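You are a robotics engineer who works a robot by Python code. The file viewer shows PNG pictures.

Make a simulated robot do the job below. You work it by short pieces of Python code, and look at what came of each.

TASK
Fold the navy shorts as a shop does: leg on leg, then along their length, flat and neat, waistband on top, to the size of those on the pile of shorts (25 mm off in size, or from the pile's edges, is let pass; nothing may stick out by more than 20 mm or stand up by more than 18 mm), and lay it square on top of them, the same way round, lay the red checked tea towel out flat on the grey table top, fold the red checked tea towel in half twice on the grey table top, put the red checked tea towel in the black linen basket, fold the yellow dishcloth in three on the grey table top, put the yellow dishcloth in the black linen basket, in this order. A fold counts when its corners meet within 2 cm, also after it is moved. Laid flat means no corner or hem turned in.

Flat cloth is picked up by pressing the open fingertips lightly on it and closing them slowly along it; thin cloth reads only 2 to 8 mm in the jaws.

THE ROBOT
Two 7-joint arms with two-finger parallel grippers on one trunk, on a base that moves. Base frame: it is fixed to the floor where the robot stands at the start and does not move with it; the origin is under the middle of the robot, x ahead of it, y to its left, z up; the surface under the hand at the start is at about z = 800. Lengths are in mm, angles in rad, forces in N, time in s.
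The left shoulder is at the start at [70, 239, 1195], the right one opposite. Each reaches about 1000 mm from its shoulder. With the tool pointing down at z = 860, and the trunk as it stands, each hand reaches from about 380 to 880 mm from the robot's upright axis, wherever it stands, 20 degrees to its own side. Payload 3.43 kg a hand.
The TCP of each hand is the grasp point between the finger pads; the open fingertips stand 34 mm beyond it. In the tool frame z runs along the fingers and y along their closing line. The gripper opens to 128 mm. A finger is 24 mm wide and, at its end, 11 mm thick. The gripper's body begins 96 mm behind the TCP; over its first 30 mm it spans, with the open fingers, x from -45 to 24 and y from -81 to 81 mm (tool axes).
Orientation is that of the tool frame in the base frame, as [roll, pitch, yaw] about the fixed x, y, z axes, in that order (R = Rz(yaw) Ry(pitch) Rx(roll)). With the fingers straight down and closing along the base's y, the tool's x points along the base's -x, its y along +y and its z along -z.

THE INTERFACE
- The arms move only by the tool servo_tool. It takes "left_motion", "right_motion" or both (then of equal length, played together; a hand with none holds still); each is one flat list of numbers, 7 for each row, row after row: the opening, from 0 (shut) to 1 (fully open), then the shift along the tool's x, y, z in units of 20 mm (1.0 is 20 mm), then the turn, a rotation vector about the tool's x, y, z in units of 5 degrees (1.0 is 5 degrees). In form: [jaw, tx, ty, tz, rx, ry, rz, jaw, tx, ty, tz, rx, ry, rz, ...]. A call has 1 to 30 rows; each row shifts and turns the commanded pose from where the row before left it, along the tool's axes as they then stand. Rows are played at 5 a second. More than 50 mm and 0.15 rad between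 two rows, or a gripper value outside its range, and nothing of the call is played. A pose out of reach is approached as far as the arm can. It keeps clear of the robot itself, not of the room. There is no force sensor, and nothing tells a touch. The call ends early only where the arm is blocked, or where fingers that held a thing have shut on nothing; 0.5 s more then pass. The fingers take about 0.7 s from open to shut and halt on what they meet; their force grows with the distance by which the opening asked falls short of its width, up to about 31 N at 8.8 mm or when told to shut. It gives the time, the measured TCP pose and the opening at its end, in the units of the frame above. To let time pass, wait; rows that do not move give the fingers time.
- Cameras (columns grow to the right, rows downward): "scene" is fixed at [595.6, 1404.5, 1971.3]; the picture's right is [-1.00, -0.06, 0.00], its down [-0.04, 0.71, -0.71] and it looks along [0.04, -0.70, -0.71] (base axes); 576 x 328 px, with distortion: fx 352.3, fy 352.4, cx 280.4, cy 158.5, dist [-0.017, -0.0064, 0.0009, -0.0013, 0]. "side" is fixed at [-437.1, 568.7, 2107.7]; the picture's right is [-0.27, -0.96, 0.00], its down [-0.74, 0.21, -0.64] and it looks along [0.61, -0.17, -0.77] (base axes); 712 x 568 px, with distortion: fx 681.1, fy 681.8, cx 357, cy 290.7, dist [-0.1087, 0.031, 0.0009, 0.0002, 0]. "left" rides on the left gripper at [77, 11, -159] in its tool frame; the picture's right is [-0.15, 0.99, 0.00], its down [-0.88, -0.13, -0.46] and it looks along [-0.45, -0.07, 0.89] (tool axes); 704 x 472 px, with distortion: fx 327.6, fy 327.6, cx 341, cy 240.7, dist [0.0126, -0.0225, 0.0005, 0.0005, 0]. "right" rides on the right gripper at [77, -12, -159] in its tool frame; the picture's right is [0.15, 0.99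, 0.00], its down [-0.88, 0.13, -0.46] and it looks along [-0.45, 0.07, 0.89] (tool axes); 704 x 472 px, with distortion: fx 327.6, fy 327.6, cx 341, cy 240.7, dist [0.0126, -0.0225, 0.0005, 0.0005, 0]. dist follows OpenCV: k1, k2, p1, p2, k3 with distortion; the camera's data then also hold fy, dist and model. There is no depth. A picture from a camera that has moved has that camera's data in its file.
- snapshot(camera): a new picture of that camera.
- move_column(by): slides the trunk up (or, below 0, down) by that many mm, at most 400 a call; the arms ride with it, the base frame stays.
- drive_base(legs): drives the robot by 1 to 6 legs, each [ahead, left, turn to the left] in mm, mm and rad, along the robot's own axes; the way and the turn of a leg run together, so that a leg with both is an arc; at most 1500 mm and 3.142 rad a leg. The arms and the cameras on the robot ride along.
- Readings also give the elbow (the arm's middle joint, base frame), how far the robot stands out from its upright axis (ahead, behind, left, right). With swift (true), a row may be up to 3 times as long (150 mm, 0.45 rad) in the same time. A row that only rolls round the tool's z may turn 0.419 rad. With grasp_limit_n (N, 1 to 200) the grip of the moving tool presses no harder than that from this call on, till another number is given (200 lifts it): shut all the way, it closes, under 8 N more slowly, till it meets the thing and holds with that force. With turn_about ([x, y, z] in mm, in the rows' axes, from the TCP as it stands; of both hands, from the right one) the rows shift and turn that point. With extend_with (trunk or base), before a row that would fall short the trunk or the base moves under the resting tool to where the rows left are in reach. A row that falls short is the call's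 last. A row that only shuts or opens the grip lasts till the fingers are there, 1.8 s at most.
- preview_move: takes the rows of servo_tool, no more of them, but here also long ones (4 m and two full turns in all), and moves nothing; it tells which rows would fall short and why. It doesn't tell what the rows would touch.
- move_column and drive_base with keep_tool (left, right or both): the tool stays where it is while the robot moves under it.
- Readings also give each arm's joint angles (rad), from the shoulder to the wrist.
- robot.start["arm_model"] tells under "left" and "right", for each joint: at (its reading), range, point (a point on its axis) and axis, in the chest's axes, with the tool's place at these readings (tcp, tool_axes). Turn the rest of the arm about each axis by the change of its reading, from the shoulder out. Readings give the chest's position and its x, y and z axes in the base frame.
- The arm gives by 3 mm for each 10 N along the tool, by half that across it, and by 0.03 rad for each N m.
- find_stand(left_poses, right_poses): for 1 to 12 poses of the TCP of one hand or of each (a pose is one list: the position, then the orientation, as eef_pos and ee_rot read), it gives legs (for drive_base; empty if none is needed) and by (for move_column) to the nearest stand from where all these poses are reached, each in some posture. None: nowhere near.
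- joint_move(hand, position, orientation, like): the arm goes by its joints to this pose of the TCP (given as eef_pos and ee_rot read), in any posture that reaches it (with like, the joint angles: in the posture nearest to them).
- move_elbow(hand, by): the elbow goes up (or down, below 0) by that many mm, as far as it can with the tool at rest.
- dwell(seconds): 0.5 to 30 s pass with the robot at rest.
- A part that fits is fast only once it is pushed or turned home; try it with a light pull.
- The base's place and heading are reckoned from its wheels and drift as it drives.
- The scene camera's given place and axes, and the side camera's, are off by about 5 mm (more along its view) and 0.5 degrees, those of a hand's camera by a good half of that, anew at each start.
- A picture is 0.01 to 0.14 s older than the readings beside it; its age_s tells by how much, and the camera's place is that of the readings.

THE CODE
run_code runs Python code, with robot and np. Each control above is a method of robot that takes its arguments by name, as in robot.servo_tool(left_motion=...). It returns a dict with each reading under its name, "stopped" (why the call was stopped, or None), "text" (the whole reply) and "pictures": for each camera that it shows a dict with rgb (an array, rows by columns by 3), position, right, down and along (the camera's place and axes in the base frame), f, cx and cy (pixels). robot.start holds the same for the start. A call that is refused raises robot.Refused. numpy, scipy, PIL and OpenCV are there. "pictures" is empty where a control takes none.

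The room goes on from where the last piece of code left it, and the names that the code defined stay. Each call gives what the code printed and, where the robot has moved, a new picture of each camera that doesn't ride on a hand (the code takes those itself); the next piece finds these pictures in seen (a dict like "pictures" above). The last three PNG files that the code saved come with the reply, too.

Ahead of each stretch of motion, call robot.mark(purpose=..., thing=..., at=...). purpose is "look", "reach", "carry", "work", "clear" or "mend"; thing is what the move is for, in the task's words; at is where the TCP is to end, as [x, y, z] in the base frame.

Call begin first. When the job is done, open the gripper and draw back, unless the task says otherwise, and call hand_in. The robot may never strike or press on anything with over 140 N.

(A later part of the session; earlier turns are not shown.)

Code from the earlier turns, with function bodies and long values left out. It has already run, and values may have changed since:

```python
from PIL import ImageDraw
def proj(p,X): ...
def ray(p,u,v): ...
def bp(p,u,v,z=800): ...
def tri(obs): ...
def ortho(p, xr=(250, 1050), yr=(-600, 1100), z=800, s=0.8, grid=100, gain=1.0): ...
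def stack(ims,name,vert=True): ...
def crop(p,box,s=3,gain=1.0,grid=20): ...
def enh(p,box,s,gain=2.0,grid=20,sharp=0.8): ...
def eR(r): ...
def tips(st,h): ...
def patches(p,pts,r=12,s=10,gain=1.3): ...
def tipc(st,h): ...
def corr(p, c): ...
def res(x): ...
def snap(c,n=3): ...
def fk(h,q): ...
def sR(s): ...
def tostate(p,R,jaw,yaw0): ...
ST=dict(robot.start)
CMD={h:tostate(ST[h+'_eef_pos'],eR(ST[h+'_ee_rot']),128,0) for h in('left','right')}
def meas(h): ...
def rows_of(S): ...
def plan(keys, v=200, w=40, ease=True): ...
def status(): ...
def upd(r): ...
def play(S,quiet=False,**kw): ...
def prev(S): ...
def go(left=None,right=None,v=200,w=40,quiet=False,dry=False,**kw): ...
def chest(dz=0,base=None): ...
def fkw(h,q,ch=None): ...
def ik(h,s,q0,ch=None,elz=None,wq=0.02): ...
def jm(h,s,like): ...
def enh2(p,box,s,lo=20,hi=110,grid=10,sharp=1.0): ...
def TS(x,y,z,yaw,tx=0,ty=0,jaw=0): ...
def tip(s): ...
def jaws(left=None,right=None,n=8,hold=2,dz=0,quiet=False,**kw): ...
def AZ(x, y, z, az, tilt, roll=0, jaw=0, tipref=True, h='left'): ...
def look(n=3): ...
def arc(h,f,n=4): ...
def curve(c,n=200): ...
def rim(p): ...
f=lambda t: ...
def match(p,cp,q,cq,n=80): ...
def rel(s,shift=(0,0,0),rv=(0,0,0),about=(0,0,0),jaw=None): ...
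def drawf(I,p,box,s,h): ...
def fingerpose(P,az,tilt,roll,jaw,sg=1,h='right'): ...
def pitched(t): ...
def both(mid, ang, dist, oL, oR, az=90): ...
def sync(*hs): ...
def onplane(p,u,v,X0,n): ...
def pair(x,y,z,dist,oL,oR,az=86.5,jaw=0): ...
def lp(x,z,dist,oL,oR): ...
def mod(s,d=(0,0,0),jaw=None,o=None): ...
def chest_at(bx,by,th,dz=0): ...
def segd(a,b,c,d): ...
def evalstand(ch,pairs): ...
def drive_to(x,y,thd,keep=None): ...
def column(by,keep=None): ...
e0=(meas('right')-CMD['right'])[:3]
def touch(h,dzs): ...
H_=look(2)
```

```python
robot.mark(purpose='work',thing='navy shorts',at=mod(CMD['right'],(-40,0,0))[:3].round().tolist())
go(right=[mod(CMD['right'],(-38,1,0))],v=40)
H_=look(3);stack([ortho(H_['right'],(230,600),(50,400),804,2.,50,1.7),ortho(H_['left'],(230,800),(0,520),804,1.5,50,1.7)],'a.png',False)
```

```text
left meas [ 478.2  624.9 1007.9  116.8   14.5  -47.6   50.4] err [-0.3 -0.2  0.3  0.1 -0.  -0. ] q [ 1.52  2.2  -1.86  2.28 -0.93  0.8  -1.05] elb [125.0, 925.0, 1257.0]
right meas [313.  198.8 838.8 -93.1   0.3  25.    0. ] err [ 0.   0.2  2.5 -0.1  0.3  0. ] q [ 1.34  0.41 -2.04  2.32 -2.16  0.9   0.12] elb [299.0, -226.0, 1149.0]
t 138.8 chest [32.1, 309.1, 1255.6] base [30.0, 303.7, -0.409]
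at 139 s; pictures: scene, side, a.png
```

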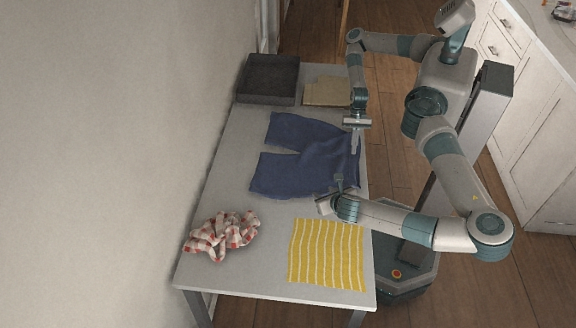

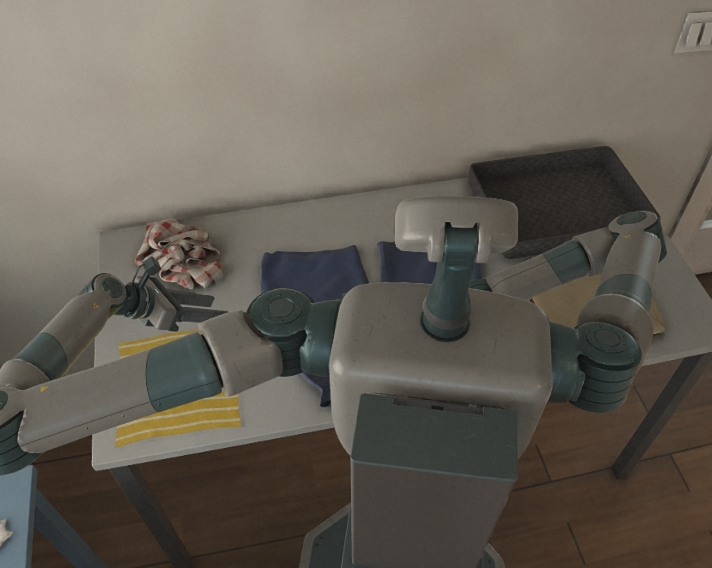

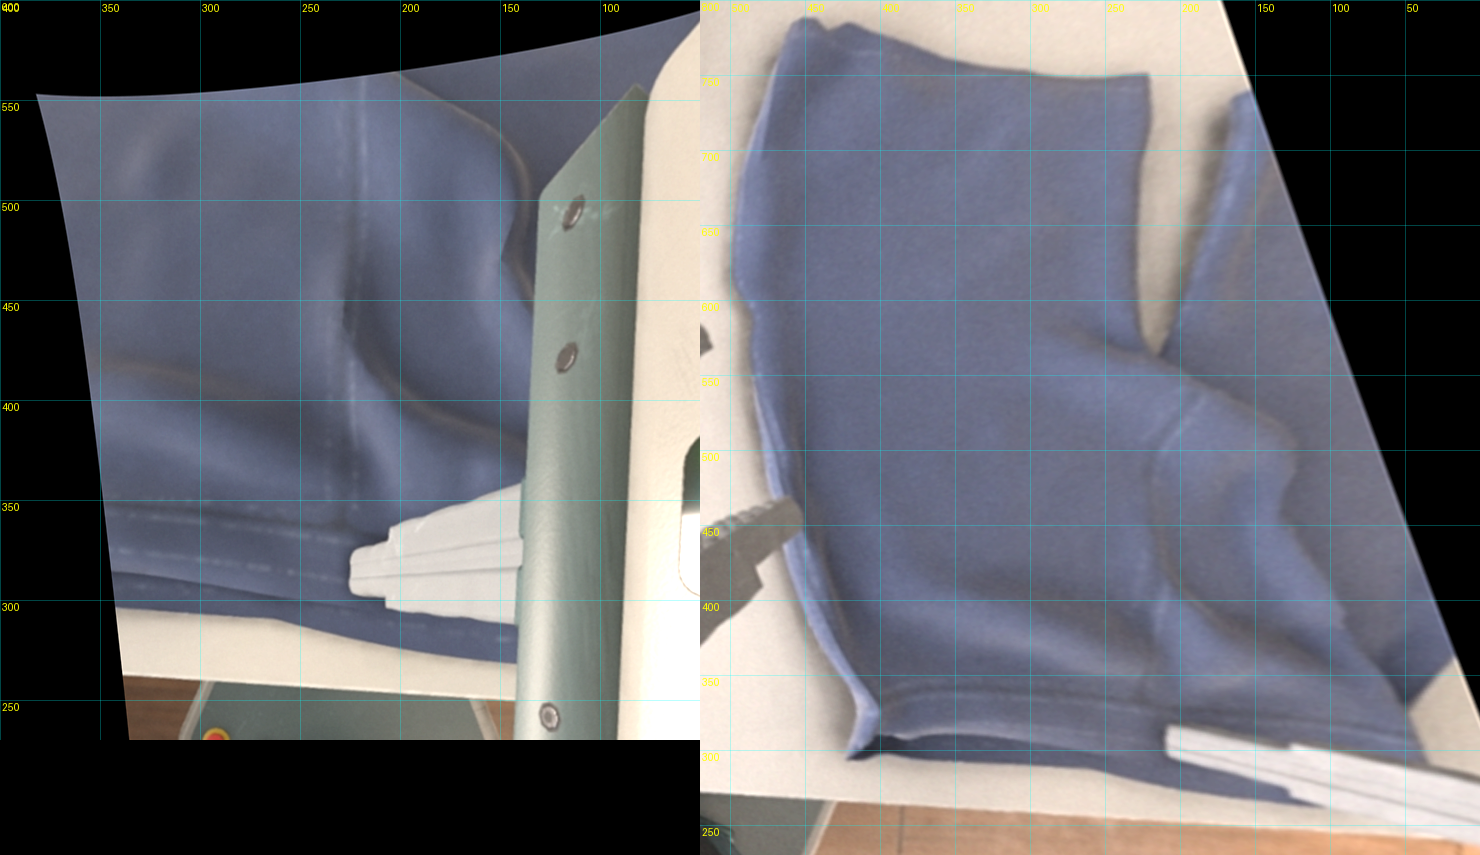

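```python
a=CMD['right'].copy()
go(right=[mod(a,(-24,4,0))],v=40,quiet=True)
robot.mark(purpose='clear',thing='navy shorts',at=[320,260,1000])
Rk=[mod(a,(-24,4,40),20,[-88,0,22]),TS(320,260,970,-50,5,8,70)]
r=go(right=Rk,v=[100,170],dry=True)
if 'every row' in r['text']: go(right=Rk,v=[100,170])
H_=look(4);stack([ortho(H_['right'],(230,850),(-130,530),804,1.3,50,1.7),ortho(H_['left'],(230,850),(-130,530),804,1.3,50,1.7)],'a.png',False)
ortho(H_['scene'],(230,850),(-130,530),804,1.3,50,1.7).save('b.png')
```

```text
preview 10 rows: every row is in reach
left meas [ 478.3  624.7 1008.   116.8   14.5  -47.5   50.4] err [-0.2 -0.4  0.4  0.  -0.1  0.1] q [ 1.52  2.2  -1.86  2.28 -0.94  0.79 -1.04] elb [125.0, 925.0, 1257.0]
right meas [ 315.8  256.1 1005.2  -50.2    5.     7.9   69.8] err [-1.2  0.8  1.7 -0.2  0.  -0.1] q [ 1.84  0.   -1.83  2.44 -1.74  1.12 -0.21] elb [391.0, -77.0, 1361.0]
t 142.6 chest [32.2, 309.7, 1255.8] base [29.9, 303.7, -0.409]
at 143 s; pictures: scene, side, a.png, b.png
```

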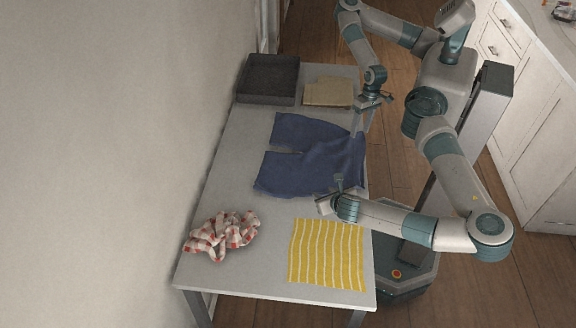

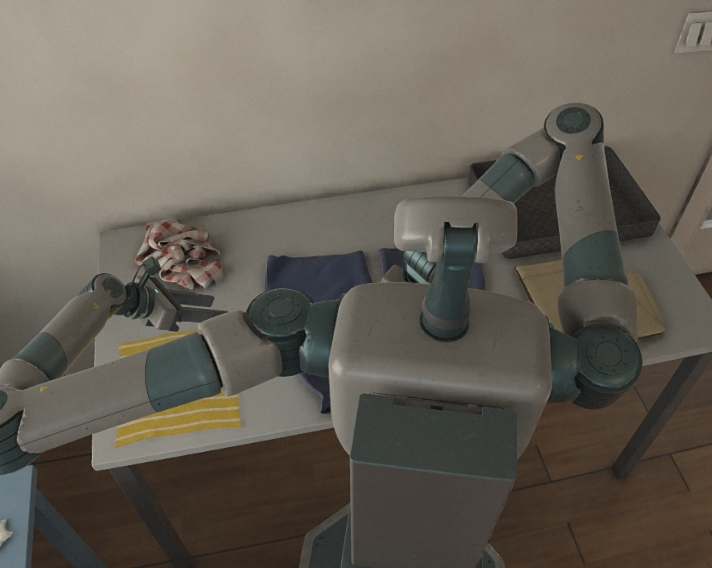

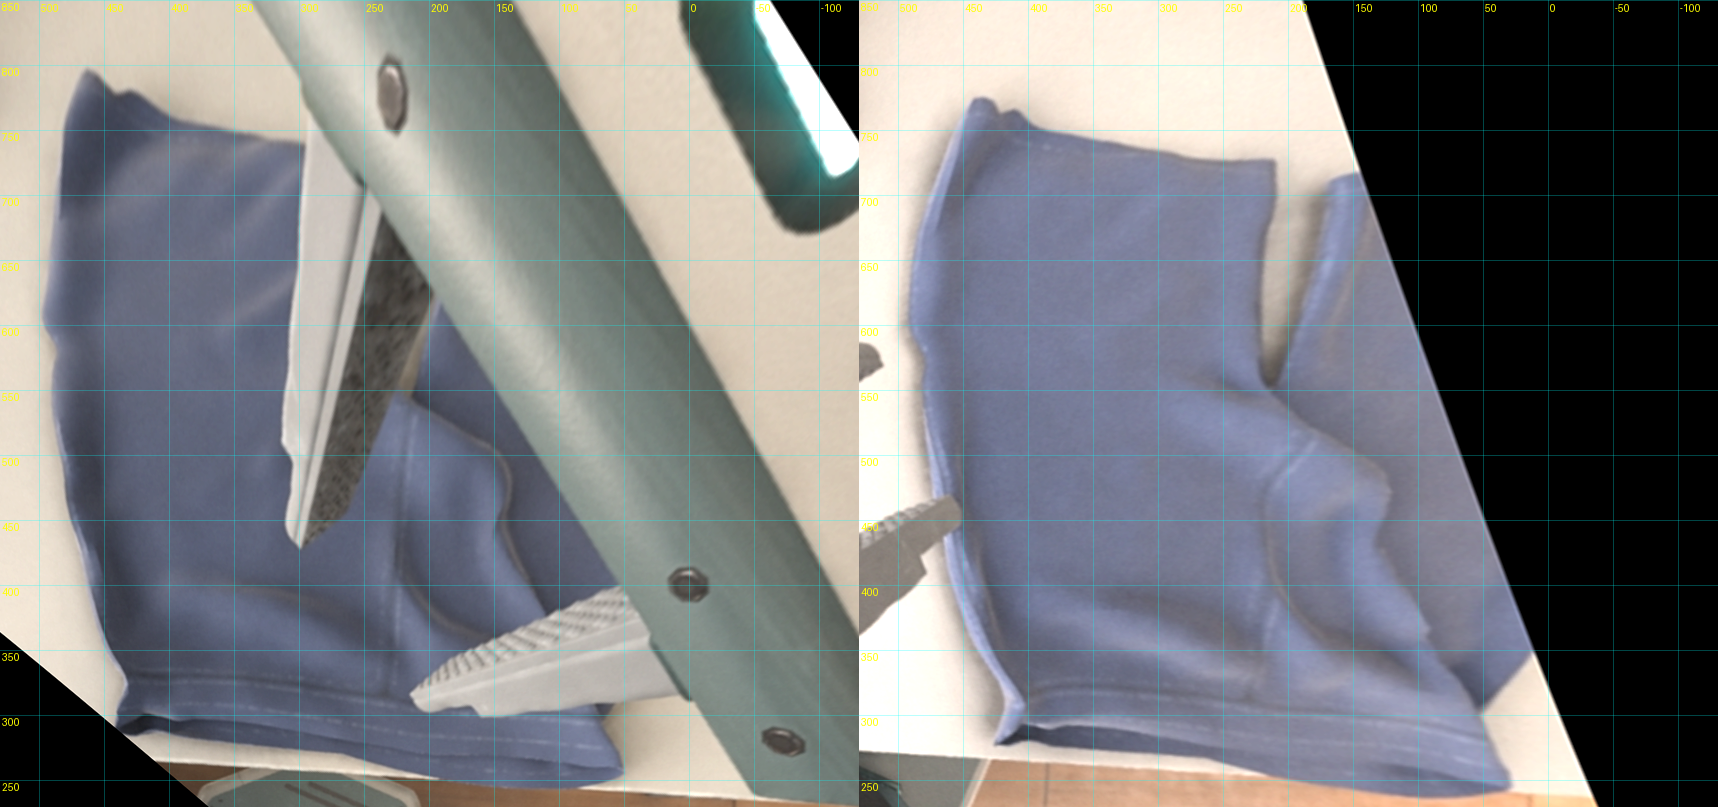

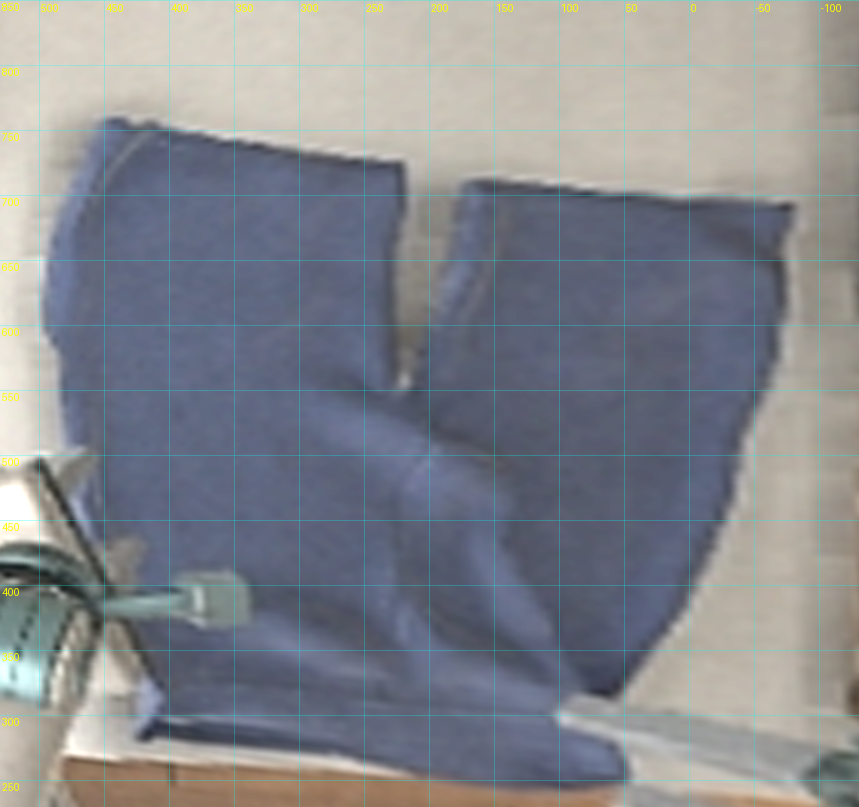

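```python
sL=TS(640,130,1030,180,6,-8,128)
qL,e1,e2,el=ik('left',sL,np.array([1.6,.4,-1.5,1.4,-1.5,1.6,.8]),elz=1280);print(qL,e1,el)
q0=np.array(ST['left_joint angles']);print(np.array([fkw('left',q0+(qL-q0)*t)[0] for t in np.linspace(0,1,7)]).round())
robot.mark(purpose='reach',thing='navy shorts',at=TS(290,95,900,-90,0,12)[:3].round().tolist())
go(right=[TS(290,95,900,-88,0,12,40)],v=180)
robot.mark(purpose='reach',thing='navy shorts',at=sL[:3].round().tolist())
jm('left',sL,qL)
I_=look(6)
stack([ortho(I_['left'],(230,800),(-130,530),804,1.4,50,1.7),enh(I_['right'],(200,0,704,330),1.8,1.8,50)],'a.png',False)
enh2(I_['left'],(60,0,640,340),2.6,25,130,20,.8).save('b.png')
```

```text
[ 1.63  0.5  -1.55  1.77 -1.63  1.49  1.68] 0.00015636378783472795 [ 616.49  505.31 1279.78]
[[ 475.  624. 1010.]
 [ 527.  581. 1000.]
 [ 578.  523.  996.]
 [ 623.  447. 1001.]
 [ 652.  354. 1014.]
 [ 659.  247. 1036.]
 [ 636.  135. 1063.]]
left meas [ 478.3  625.6 1007.7  116.8   14.5  -47.6   50.4] err [-0.2  0.5  0.1  0.1 -0.  -0. ] q [ 1.52  2.2  -1.86  2.28 -0.93  0.8  -1.05] elb [124.0, 925.0, 1257.0]
right meas [306.9 185.5 974.9 -66.1   2.4   9.9  51.8] err [16.9 97.6 41.6 21.9  2.4 -2.1] q [ 1.75  0.23 -1.93  2.51 -1.83  1.09 -0.08] elb [355.0, -169.0, 1322.0]
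t 143.8 chest [32.1, 309.7, 1255.8] base [30.0, 303.7, -0.409]
left meas [ 636.5  134.8 1064.   179.8    5.9   -7.9   50.4] err [ 0.   0.1  0.5 -0.2 -0.1  0.1] q [ 1.62  0.5  -1.52  1.79 -1.64  1.51  1.7 ] elb [618.0, 506.1, 1277.0]
right meas [306.8 184.3 975.2 -66.    2.5   9.8  51.8] err [16.8 96.4 41.9 22.   2.5 -2.2] q [ 1.76  0.22 -1.93  2.52 -1.83  1.1  -0.07] elb [356.0, -166.0, 1323.0]
t 149.8 chest [34.2, 306.5, 1255.4] base [30.0, 303.7, -0.409]
at 150 s; pictures: scene, side, a.png, b.png
```

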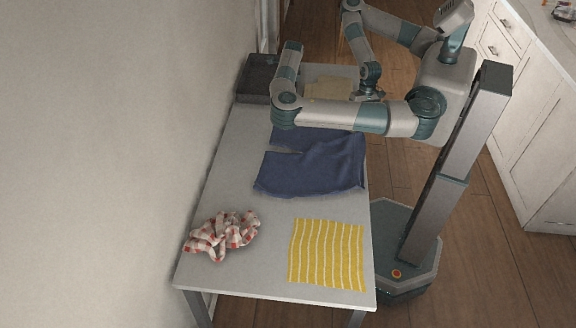

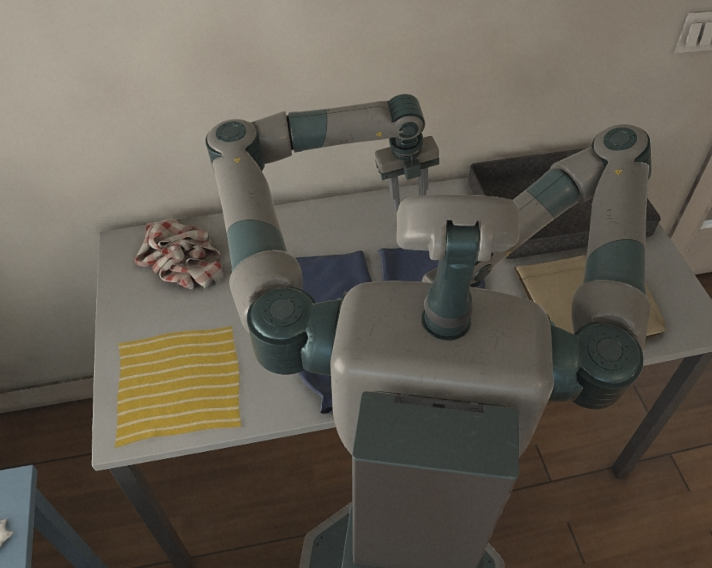

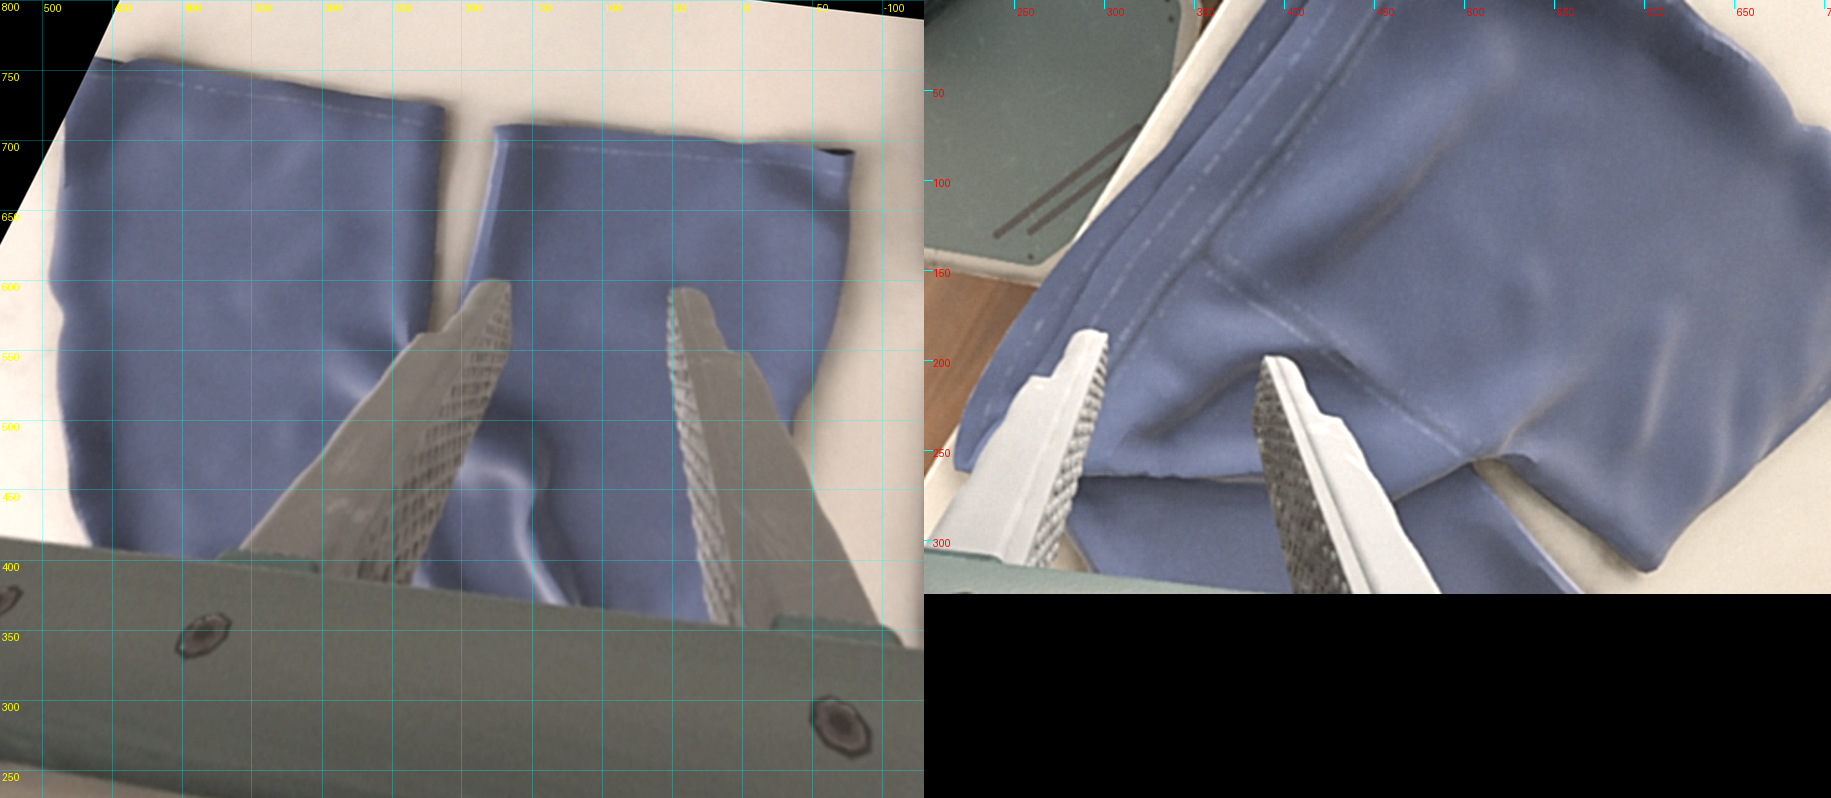

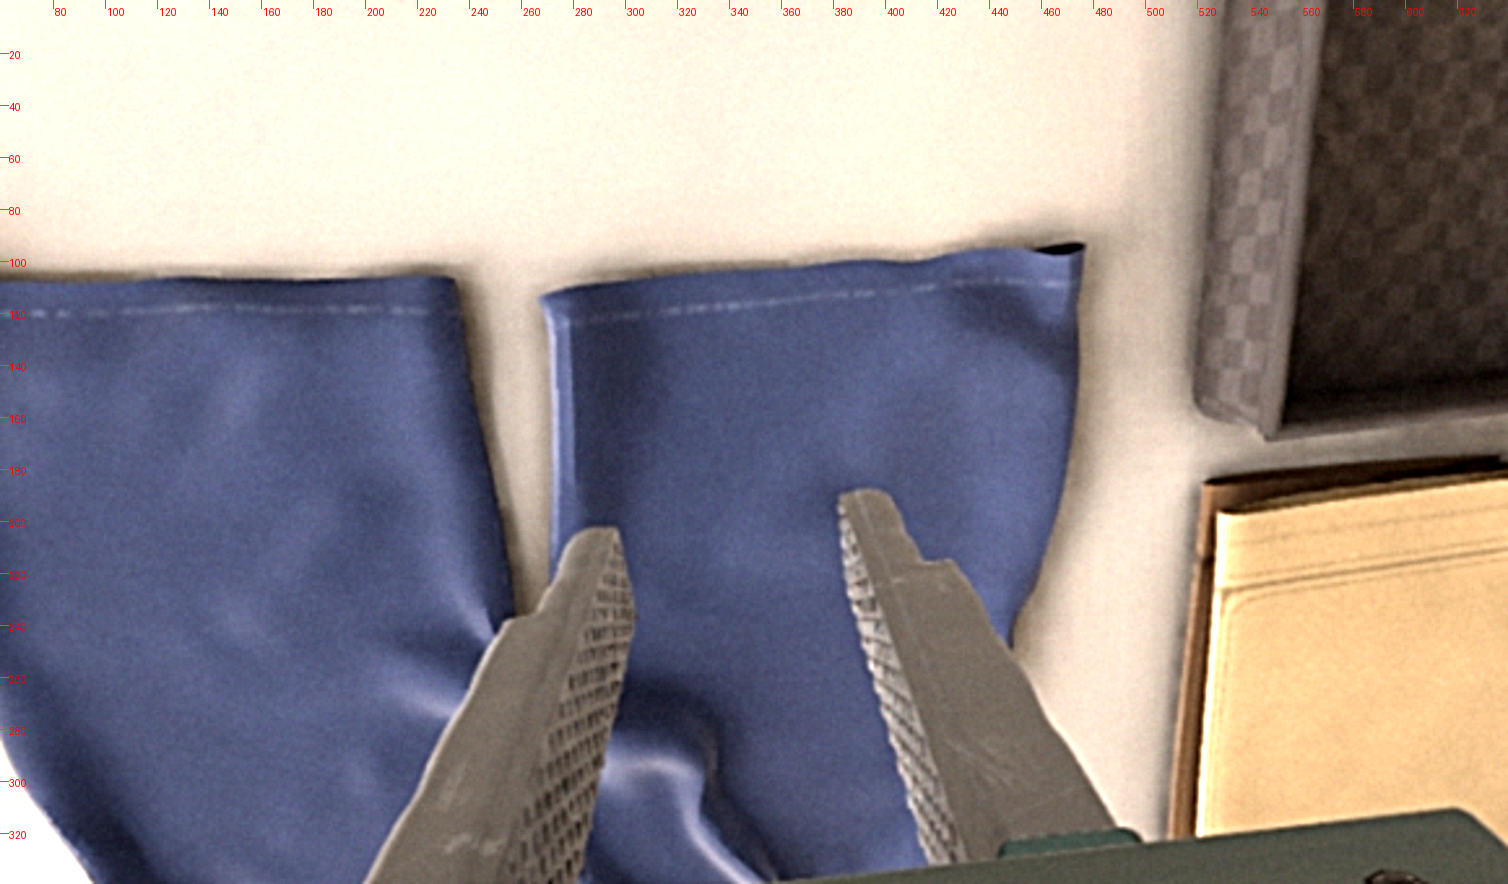

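```python
def play(S,quiet=False,**kw):
    hs=list(S);N=len(S[hs[0]])-1;i=0
    nch=int(np.ceil(N/30));L=int(np.ceil(N/nch))
    while i<N:
        j=min(N,i+L)
        r=robot.servo_tool(**{h+'_motion':rows_of(S[h][i:j+1]) for h in hs},**kw);upd(r)
        for h in hs: CMD[h]=np.array(S[h][j],float)
        lines=[l for l in r['text'].split('\n') if not any(l.startswith(k) for k in('time','left_','right_','trunk travel','robot x','stands out','chest ','left joints allow','right joints allow'))]
        if lines: print('NOTE',lines)
        if r['stopped'] or 'short' in r['text']:
            status();sync(*(['left','right'] if r['stopped'] else hs));raise RuntimeError('stopped/short')
        i=j
    if not quiet: status()
    return r
def GO(left=None,right=None,v=200,w=40,quiet=False,**kw):
    S=plan({h:k for h,k in(('left',left),('right',right)) if k is not None},v,w)
    hs=list(S);N=len(S[hs[0]])-1;idx=np.unique(np.round(np.linspace(0,N,min(N,30)+1)).astype(int))
    r=robot.preview_move(**{h+'_motion':rows_of(S[h][idx]) for h in hs})
    if 'every row' not in r['text']: raise RuntimeError('preview: '+r['text'][:700])
    return play(S,quiet,**kw)
sync('right');CMD['right'][6]=52;CMD['left'][6]=50
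Rk=[TS(296,160,860,-25,0,4,85),TS(278,132,812,-4,0,0,92)]
Lk=[TS(660,50,900,178,4,-3,90),TS(655,18,815,176,0,0,92)]
go(left=Lk,right=Rk,v=[180,120],dry=True)
```

```text
preview 11 rows: every row is in reach
at 150 s; pictures: scene, side
```

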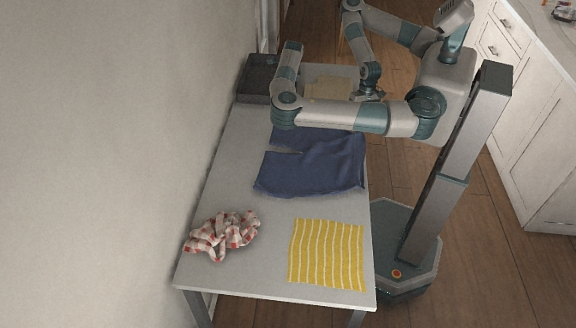

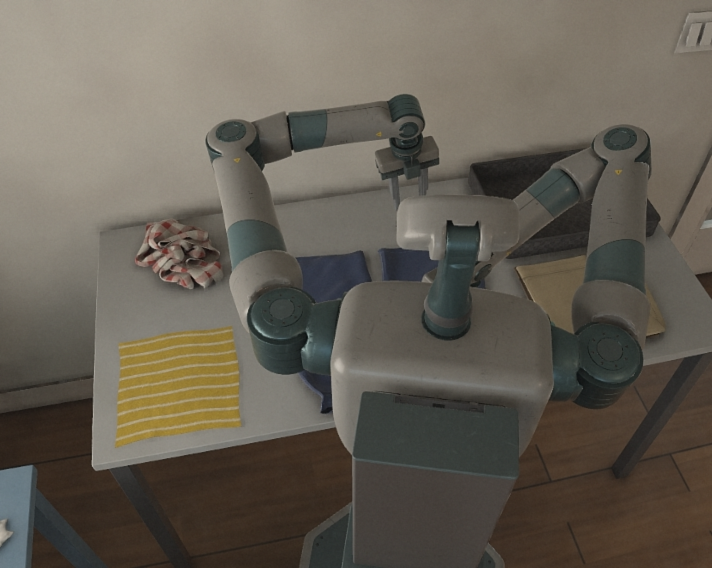

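```python
robot.mark(purpose='reach',thing='navy shorts',at=TS(278,132,803,-4)[:3].round().tolist())
Rk=[TS(298,165,890,-30,0,4,85),TS(282,136,845,-4,0,0,92)]
Lk=[TS(660,50,900,178,4,-3,90),TS(655,18,830,176,0,0,92)]
GO(left=Lk,right=Rk,v=[180,120])
I_=look(3)
def marks(I,xr,yr,s,h,z=803,state=None):
    D=ImageDraw.Draw(I);m=meas(h) if state is None else state;R=sR(m);o=m[6]/2+1.5
    for sg in(1,-1):
        pts=[m[:3]+R@[x,sg*y,34] for x,y in((12,o),(12,o+11),(-12,o+11),(-12,o),(12,o))]
        D.line([((yr[1]-p[1])*s,(xr[1]-p[0])*s) for p in pts],fill=(0,255,0))
    return I
def ov(p,xr,yr,z=804,s=2,h=None,gain=1.7,state=None):
    I=ortho(p,xr,yr,z,s,50,gain);return marks(I,xr,yr,s,h,state=state) if h else I
stack([ov(I_['right'],(200,520),(-50,330),h='right'),ov(I_['left'],(450,770),(-150,230),h='left')],'a.png',False)
```

```text
left meas [655.   17.8 863.8 176.1  -0.   -0.   90.4] err [ 0.  -0.2 -0.2  0.1 -0.  -0. ] q [ 1.36  0.11 -1.65  1.13 -1.72  1.4   1.38] elb [579.0, 344.0, 1165.9]
right meas [281.8 136.  878.6  -4.3   0.1  -0.1  91.1] err [-0.2  0.  -0.4 -0.3  0.1 -0.1] q [ 1.71  0.1  -2.27  2.48 -2.06  1.06 -1.02] elb [382.0, -127.0, 1297.0]
t 152.4 chest [34.2, 305.6, 1255.7] base [29.9, 303.7, -0.409]
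at 152 s; pictures: scene, side, a.png
```

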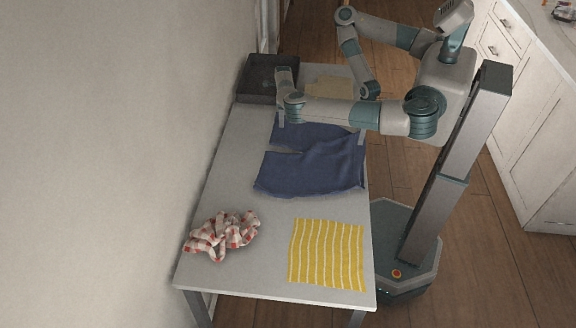

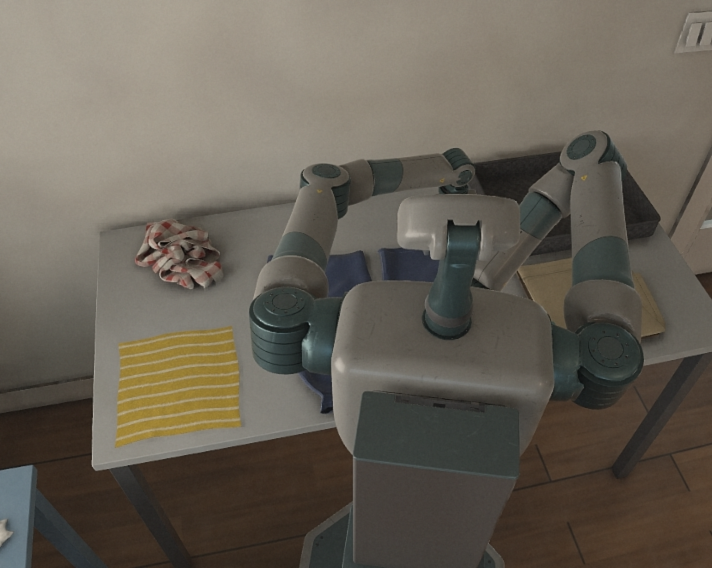

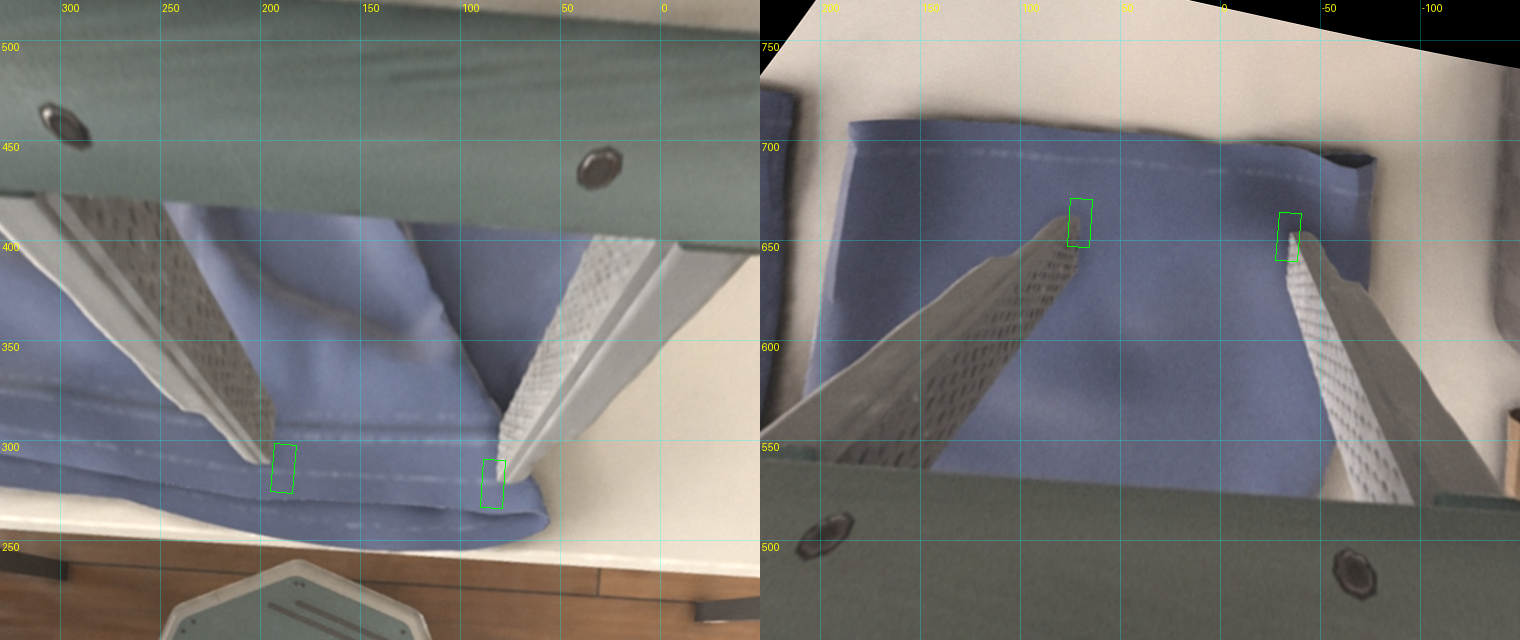

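```python
robot.mark(purpose='work',thing='navy shorts',at=TS(690,10,801,176)[:3].round().tolist())
GO(left=[TS(655,15,800.8,176,0,0,92)],right=[TS(275,140,800.3,-4,0,0,92)],v=60)
GO(left=[TS(688,5,800.8,176,0,0,92)],v=40)
I_=look(3)
stack([ov(I_['right'],(200,520),(-50,330),h='right'),ov(I_['left'],(450,770),(-150,230),h='left')],'a.png',False)
ov(I_['scene'],(230,850),(-130,530),s=1.3).save('b.png')
```

```text
left meas [654.4  14.8 837.5 176.1   0.1  -0.1  90.4] err [-0.6 -0.2  2.7  0.1  0.1 -0.1] q [ 1.33  0.08 -1.66  1.08 -1.74  1.36  1.36] elb [572.0, 337.0, 1151.0]
right meas [275.1 140.4 837.6  -4.3   0.3  -0.4  91.1] err [ 0.1  0.4  3.3 -0.3  0.3 -0.4] q [ 1.57  0.12 -2.29  2.43 -2.16  1.14 -1.02] elb [381.0, -133.0, 1235.0]
t 153.8 chest [32.9, 306.4, 1255.6] base [30.0, 303.7, -0.409]
left meas [685.5   4.2 837.3 176.   -0.3  -0.   90.4] err [-2.5 -0.8  2.5 -0.  -0.3 -0. ] q [ 1.33  0.02 -1.64  0.87 -1.71  1.36  1.22] elb [561.0, 311.0, 1151.0]
right meas [275.4 140.2 837.6  -4.2   0.4  -0.5  91.1] err [ 0.4  0.2  3.3 -0.2  0.4 -0.5] q [ 1.57  0.12 -2.29  2.43 -2.16  1.14 -1.03] elb [380.0, -133.0, 1235.0]
t 155.5 chest [32.6, 306.3, 1255.2] base [29.9, 303.7, -0.409]
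at 155 s; pictures: scene, side, a.png, b.png
```

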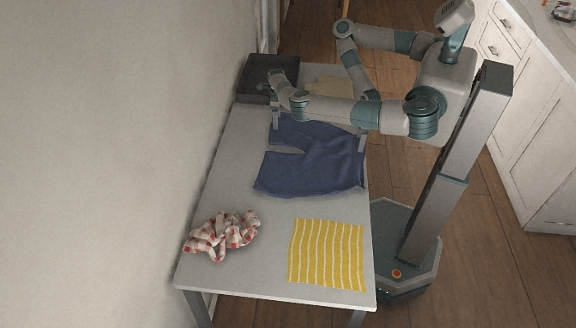

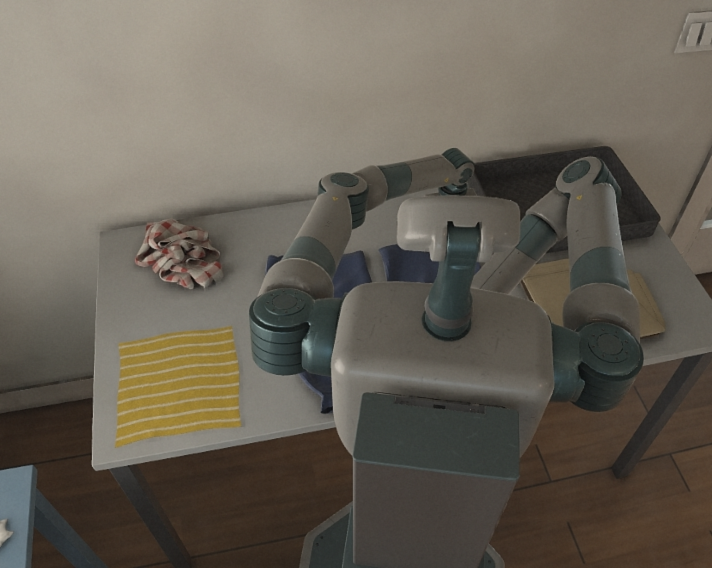

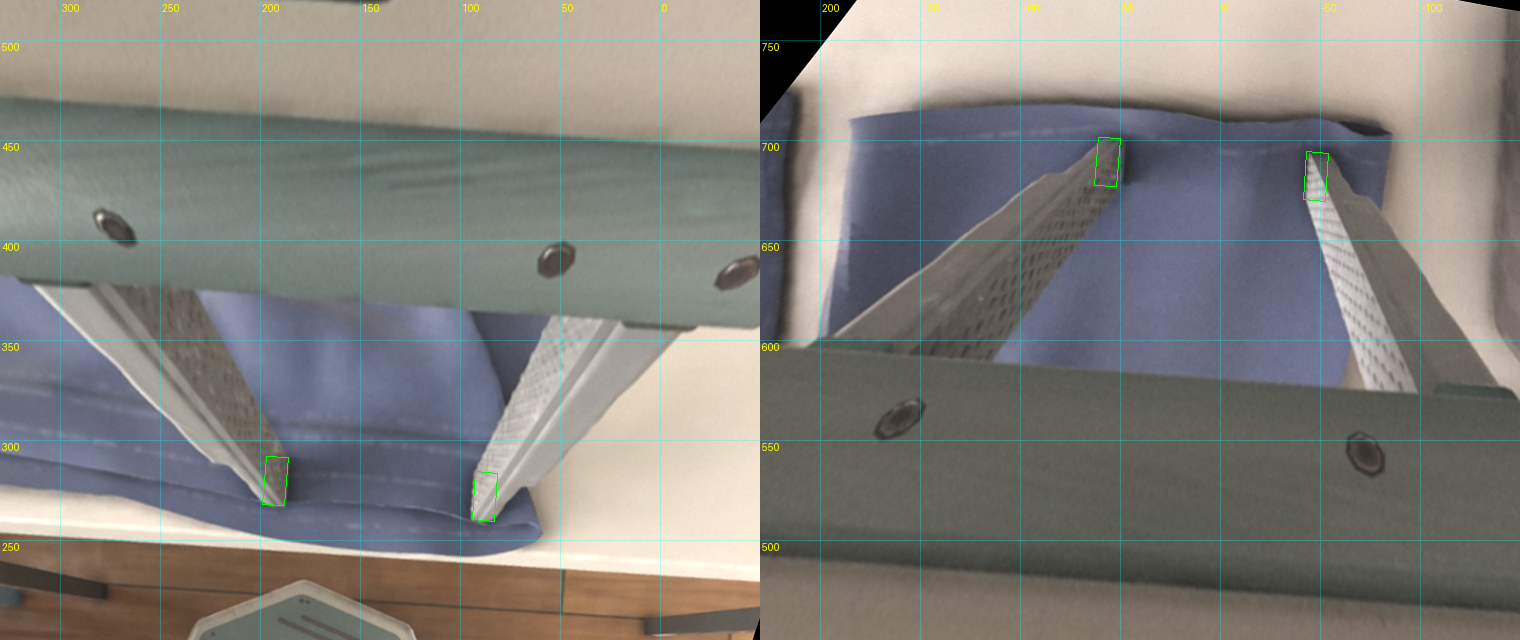

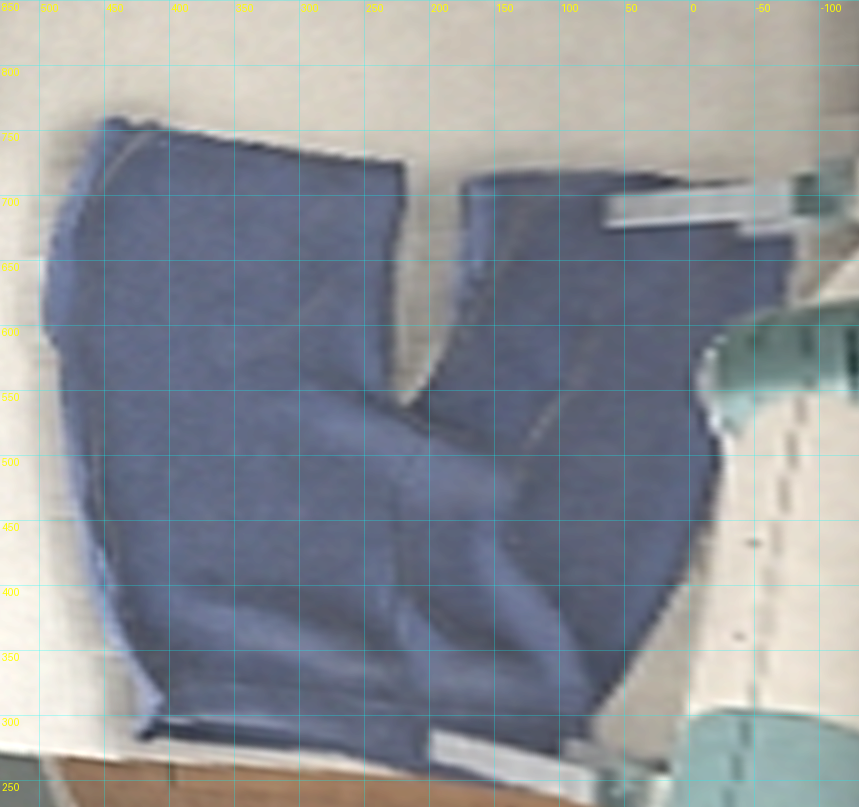

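```python
GO(left=[mod(CMD['left'],(43,12,0))],right=[mod(CMD['right'],(45,12,0))],v=50)
robot.mark(purpose='reach',thing='navy shorts',at=[490,320,880])
Lk=[mod(CMD['left'],(-5,5,50)),TS(600,200,920,178,0,-3,70),TS(485,330,880,180,0,0,60)]
Rk=[mod(CMD['right'],(5,-3,45),85),TS(370,110,880,-20,0,0,50),TS(405,72,880,-35,0,0,20)]
GO(left=Lk,right=Rk,v=[110,200,180])
I_=look(4)
stack([ov(I_['right'],(250,600),(-80,300),h='right'),ov(I_['left'],(280,630),(100,530),h='left')],'a.png',False)
ov(I_['scene'],(230,850),(-130,530),s=1.3).save('b.png')
```

```text
left meas [729.7  15.5 837.4 176.1  -0.2  -0.   90.4] err [-1.3 -1.5  2.6  0.1 -0.2 -0. ] q [ 1.33 -0.02 -1.62  0.66 -1.68  1.35  1.04] elb [553.0, 297.0, 1152.0]
right meas [319.3 151.7 837.6  -4.3   0.2  -0.4  91.1] err [-0.7 -0.3  3.3 -0.3  0.2 -0.4] q [ 1.61  0.09 -2.25  2.31 -2.04  1.07 -1.15] elb [385.0, -125.0, 1252.0]
t 157.0 chest [32.5, 306.1, 1255.2] base [29.9, 303.7, -0.409]
left meas [485.3 329.2 913.6 179.9   0.2  -0.   62.3] err [ 0.3 -0.8 -0.4 -0.1  0.2 -0. ] q [ 1.37  0.83 -1.69  2.39 -1.87  1.49  1.98] elb [586.0, 649.0, 1188.0]
right meas [404.2  72.4 914.3 -35.   -0.   -0.2  19.8] err [-0.8  0.4  0.3  0.  -0.  -0.2] q [ 1.8   0.32 -2.17  2.19 -1.7   1.03 -1.1 ] elb [328.0, -203.0, 1331.0]
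t 161.4 chest [33.9, 306.9, 1254.3] base [29.9, 303.7, -0.409]
at 161 s; pictures: scene, side, a.png, b.png
```

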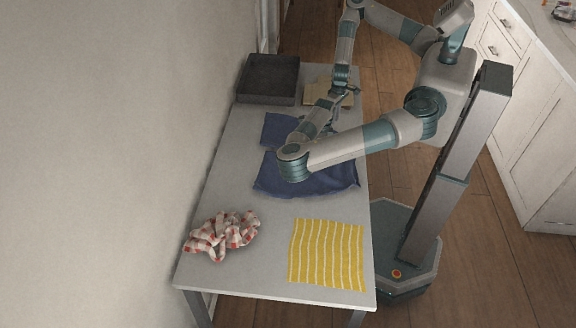

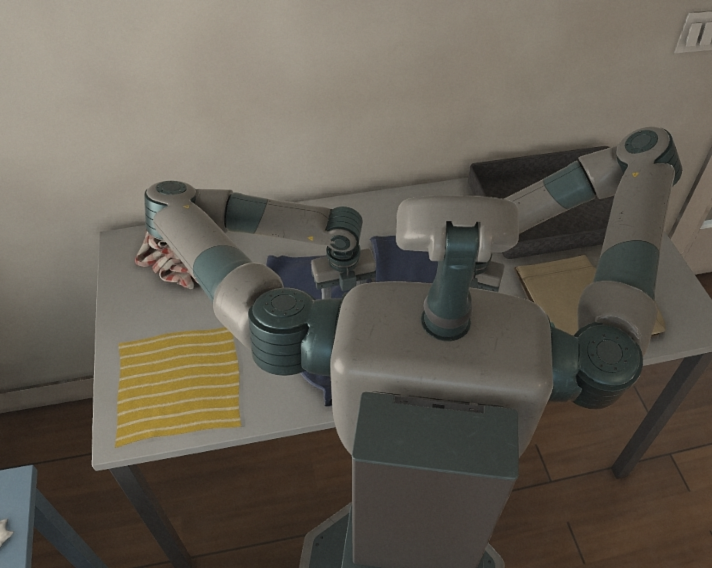

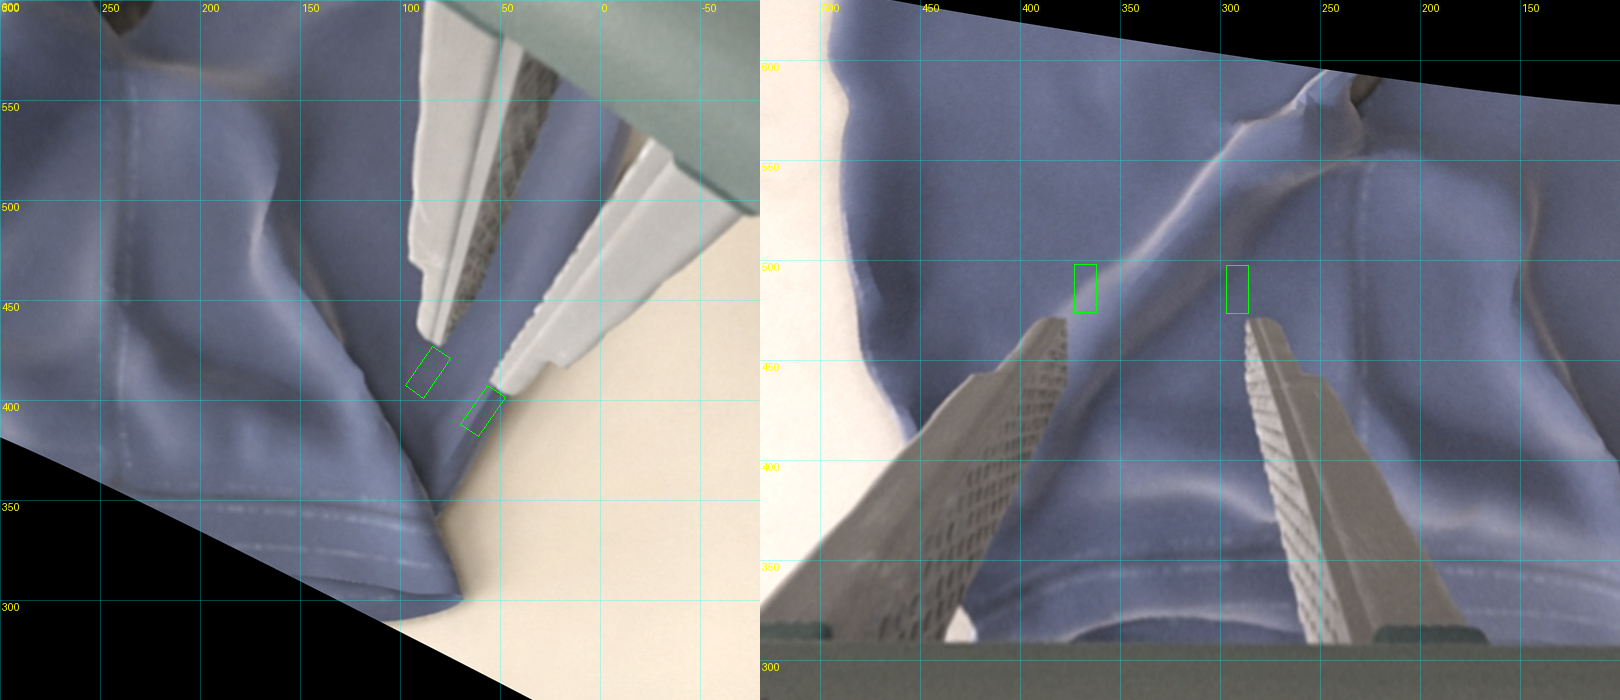

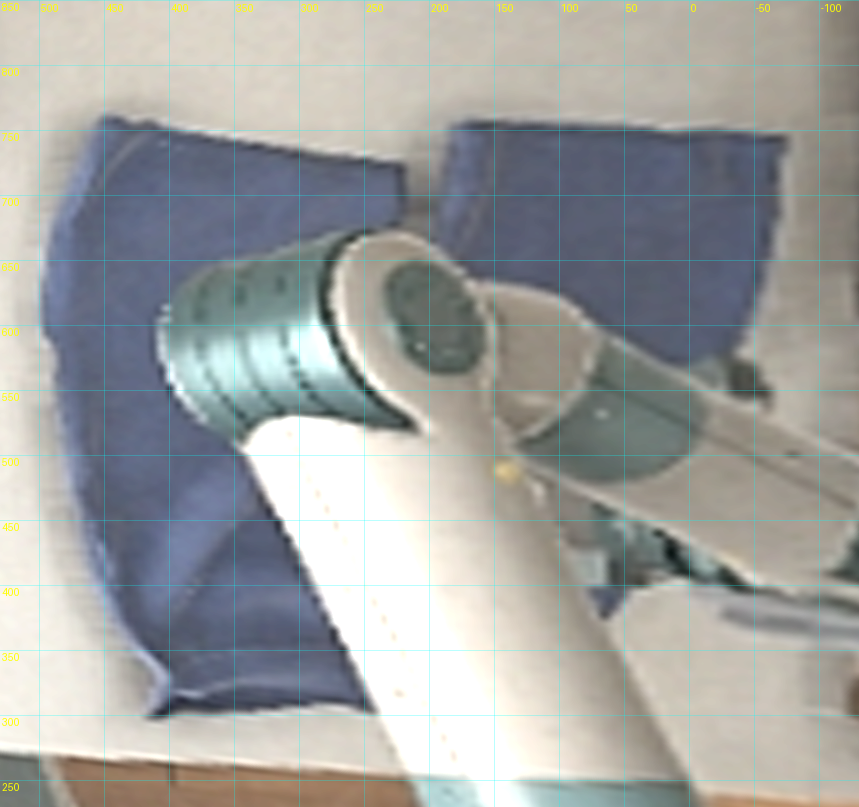

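```python
robot.mark(purpose='work',thing='navy shorts',at=TS(412,45,801,-20)[:3].round().tolist())
GO(left=[TS(472,280,830,180,0,0,5),TS(468,258,802.2,180,0,0,0)],right=[TS(405,72,830,-30,0,0,0),TS(404,72,800.8,-28,0,0,0)],v=[110,50])
GO(left=[mod(CMD['left'],(0,26,0))],right=[mod(CMD['right'],(5,-24,0))],v=30)
I_=look(4)
stack([ov(I_['right'],(250,600),(-80,300),h='right'),ov(I_['left'],(280,630),(100,530),h='left')],'a.png',False)
ov(I_['scene'],(230,850),(-130,530),s=1.3).save('b.png')
```

```text
left meas [468.1 258.  837.2 179.9  -0.1   0.1   0. ] err [ 0.1  0.   1.  -0.1 -0.1  0.1] q [ 1.24  0.62 -1.75  2.22 -2.02  1.45  2.06] elb [594.0, 566.0, 1130.0]
right meas [403.7  72.1 836.7 -28.    0.2  -0.2   0. ] err [-0.3  0.1  1.9  0.   0.2 -0.2] q [ 1.62  0.31 -2.2   2.11 -1.88  1.03 -1.19] elb [336.0, -204.0, 1257.0]
t 163.4 chest [33.5, 306.9, 1255.9] base [30.0, 303.7, -0.409]
left meas [468.3 283.5 837.2 179.9  -0.1  -0.1   0. ] err [ 0.3 -0.5  1.  -0.1 -0.1 -0.1] q [ 1.24  0.68 -1.76  2.26 -2.03  1.44  2.04] elb [590.0, 593.0, 1135.0]
right meas [408.4  49.9 836.6 -27.9   0.    0.    0. ] err [-0.6  1.9  1.8  0.1  0.   0. ] q [ 1.63  0.36 -2.21  2.1  -1.87  1.01 -1.26] elb [323.0, -220.0, 1260.0]
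t 165.1 chest [33.2, 306.9, 1255.2] base [29.9, 303.7, -0.409]
at 165 s; pictures: scene, side, a.png, b.png
```

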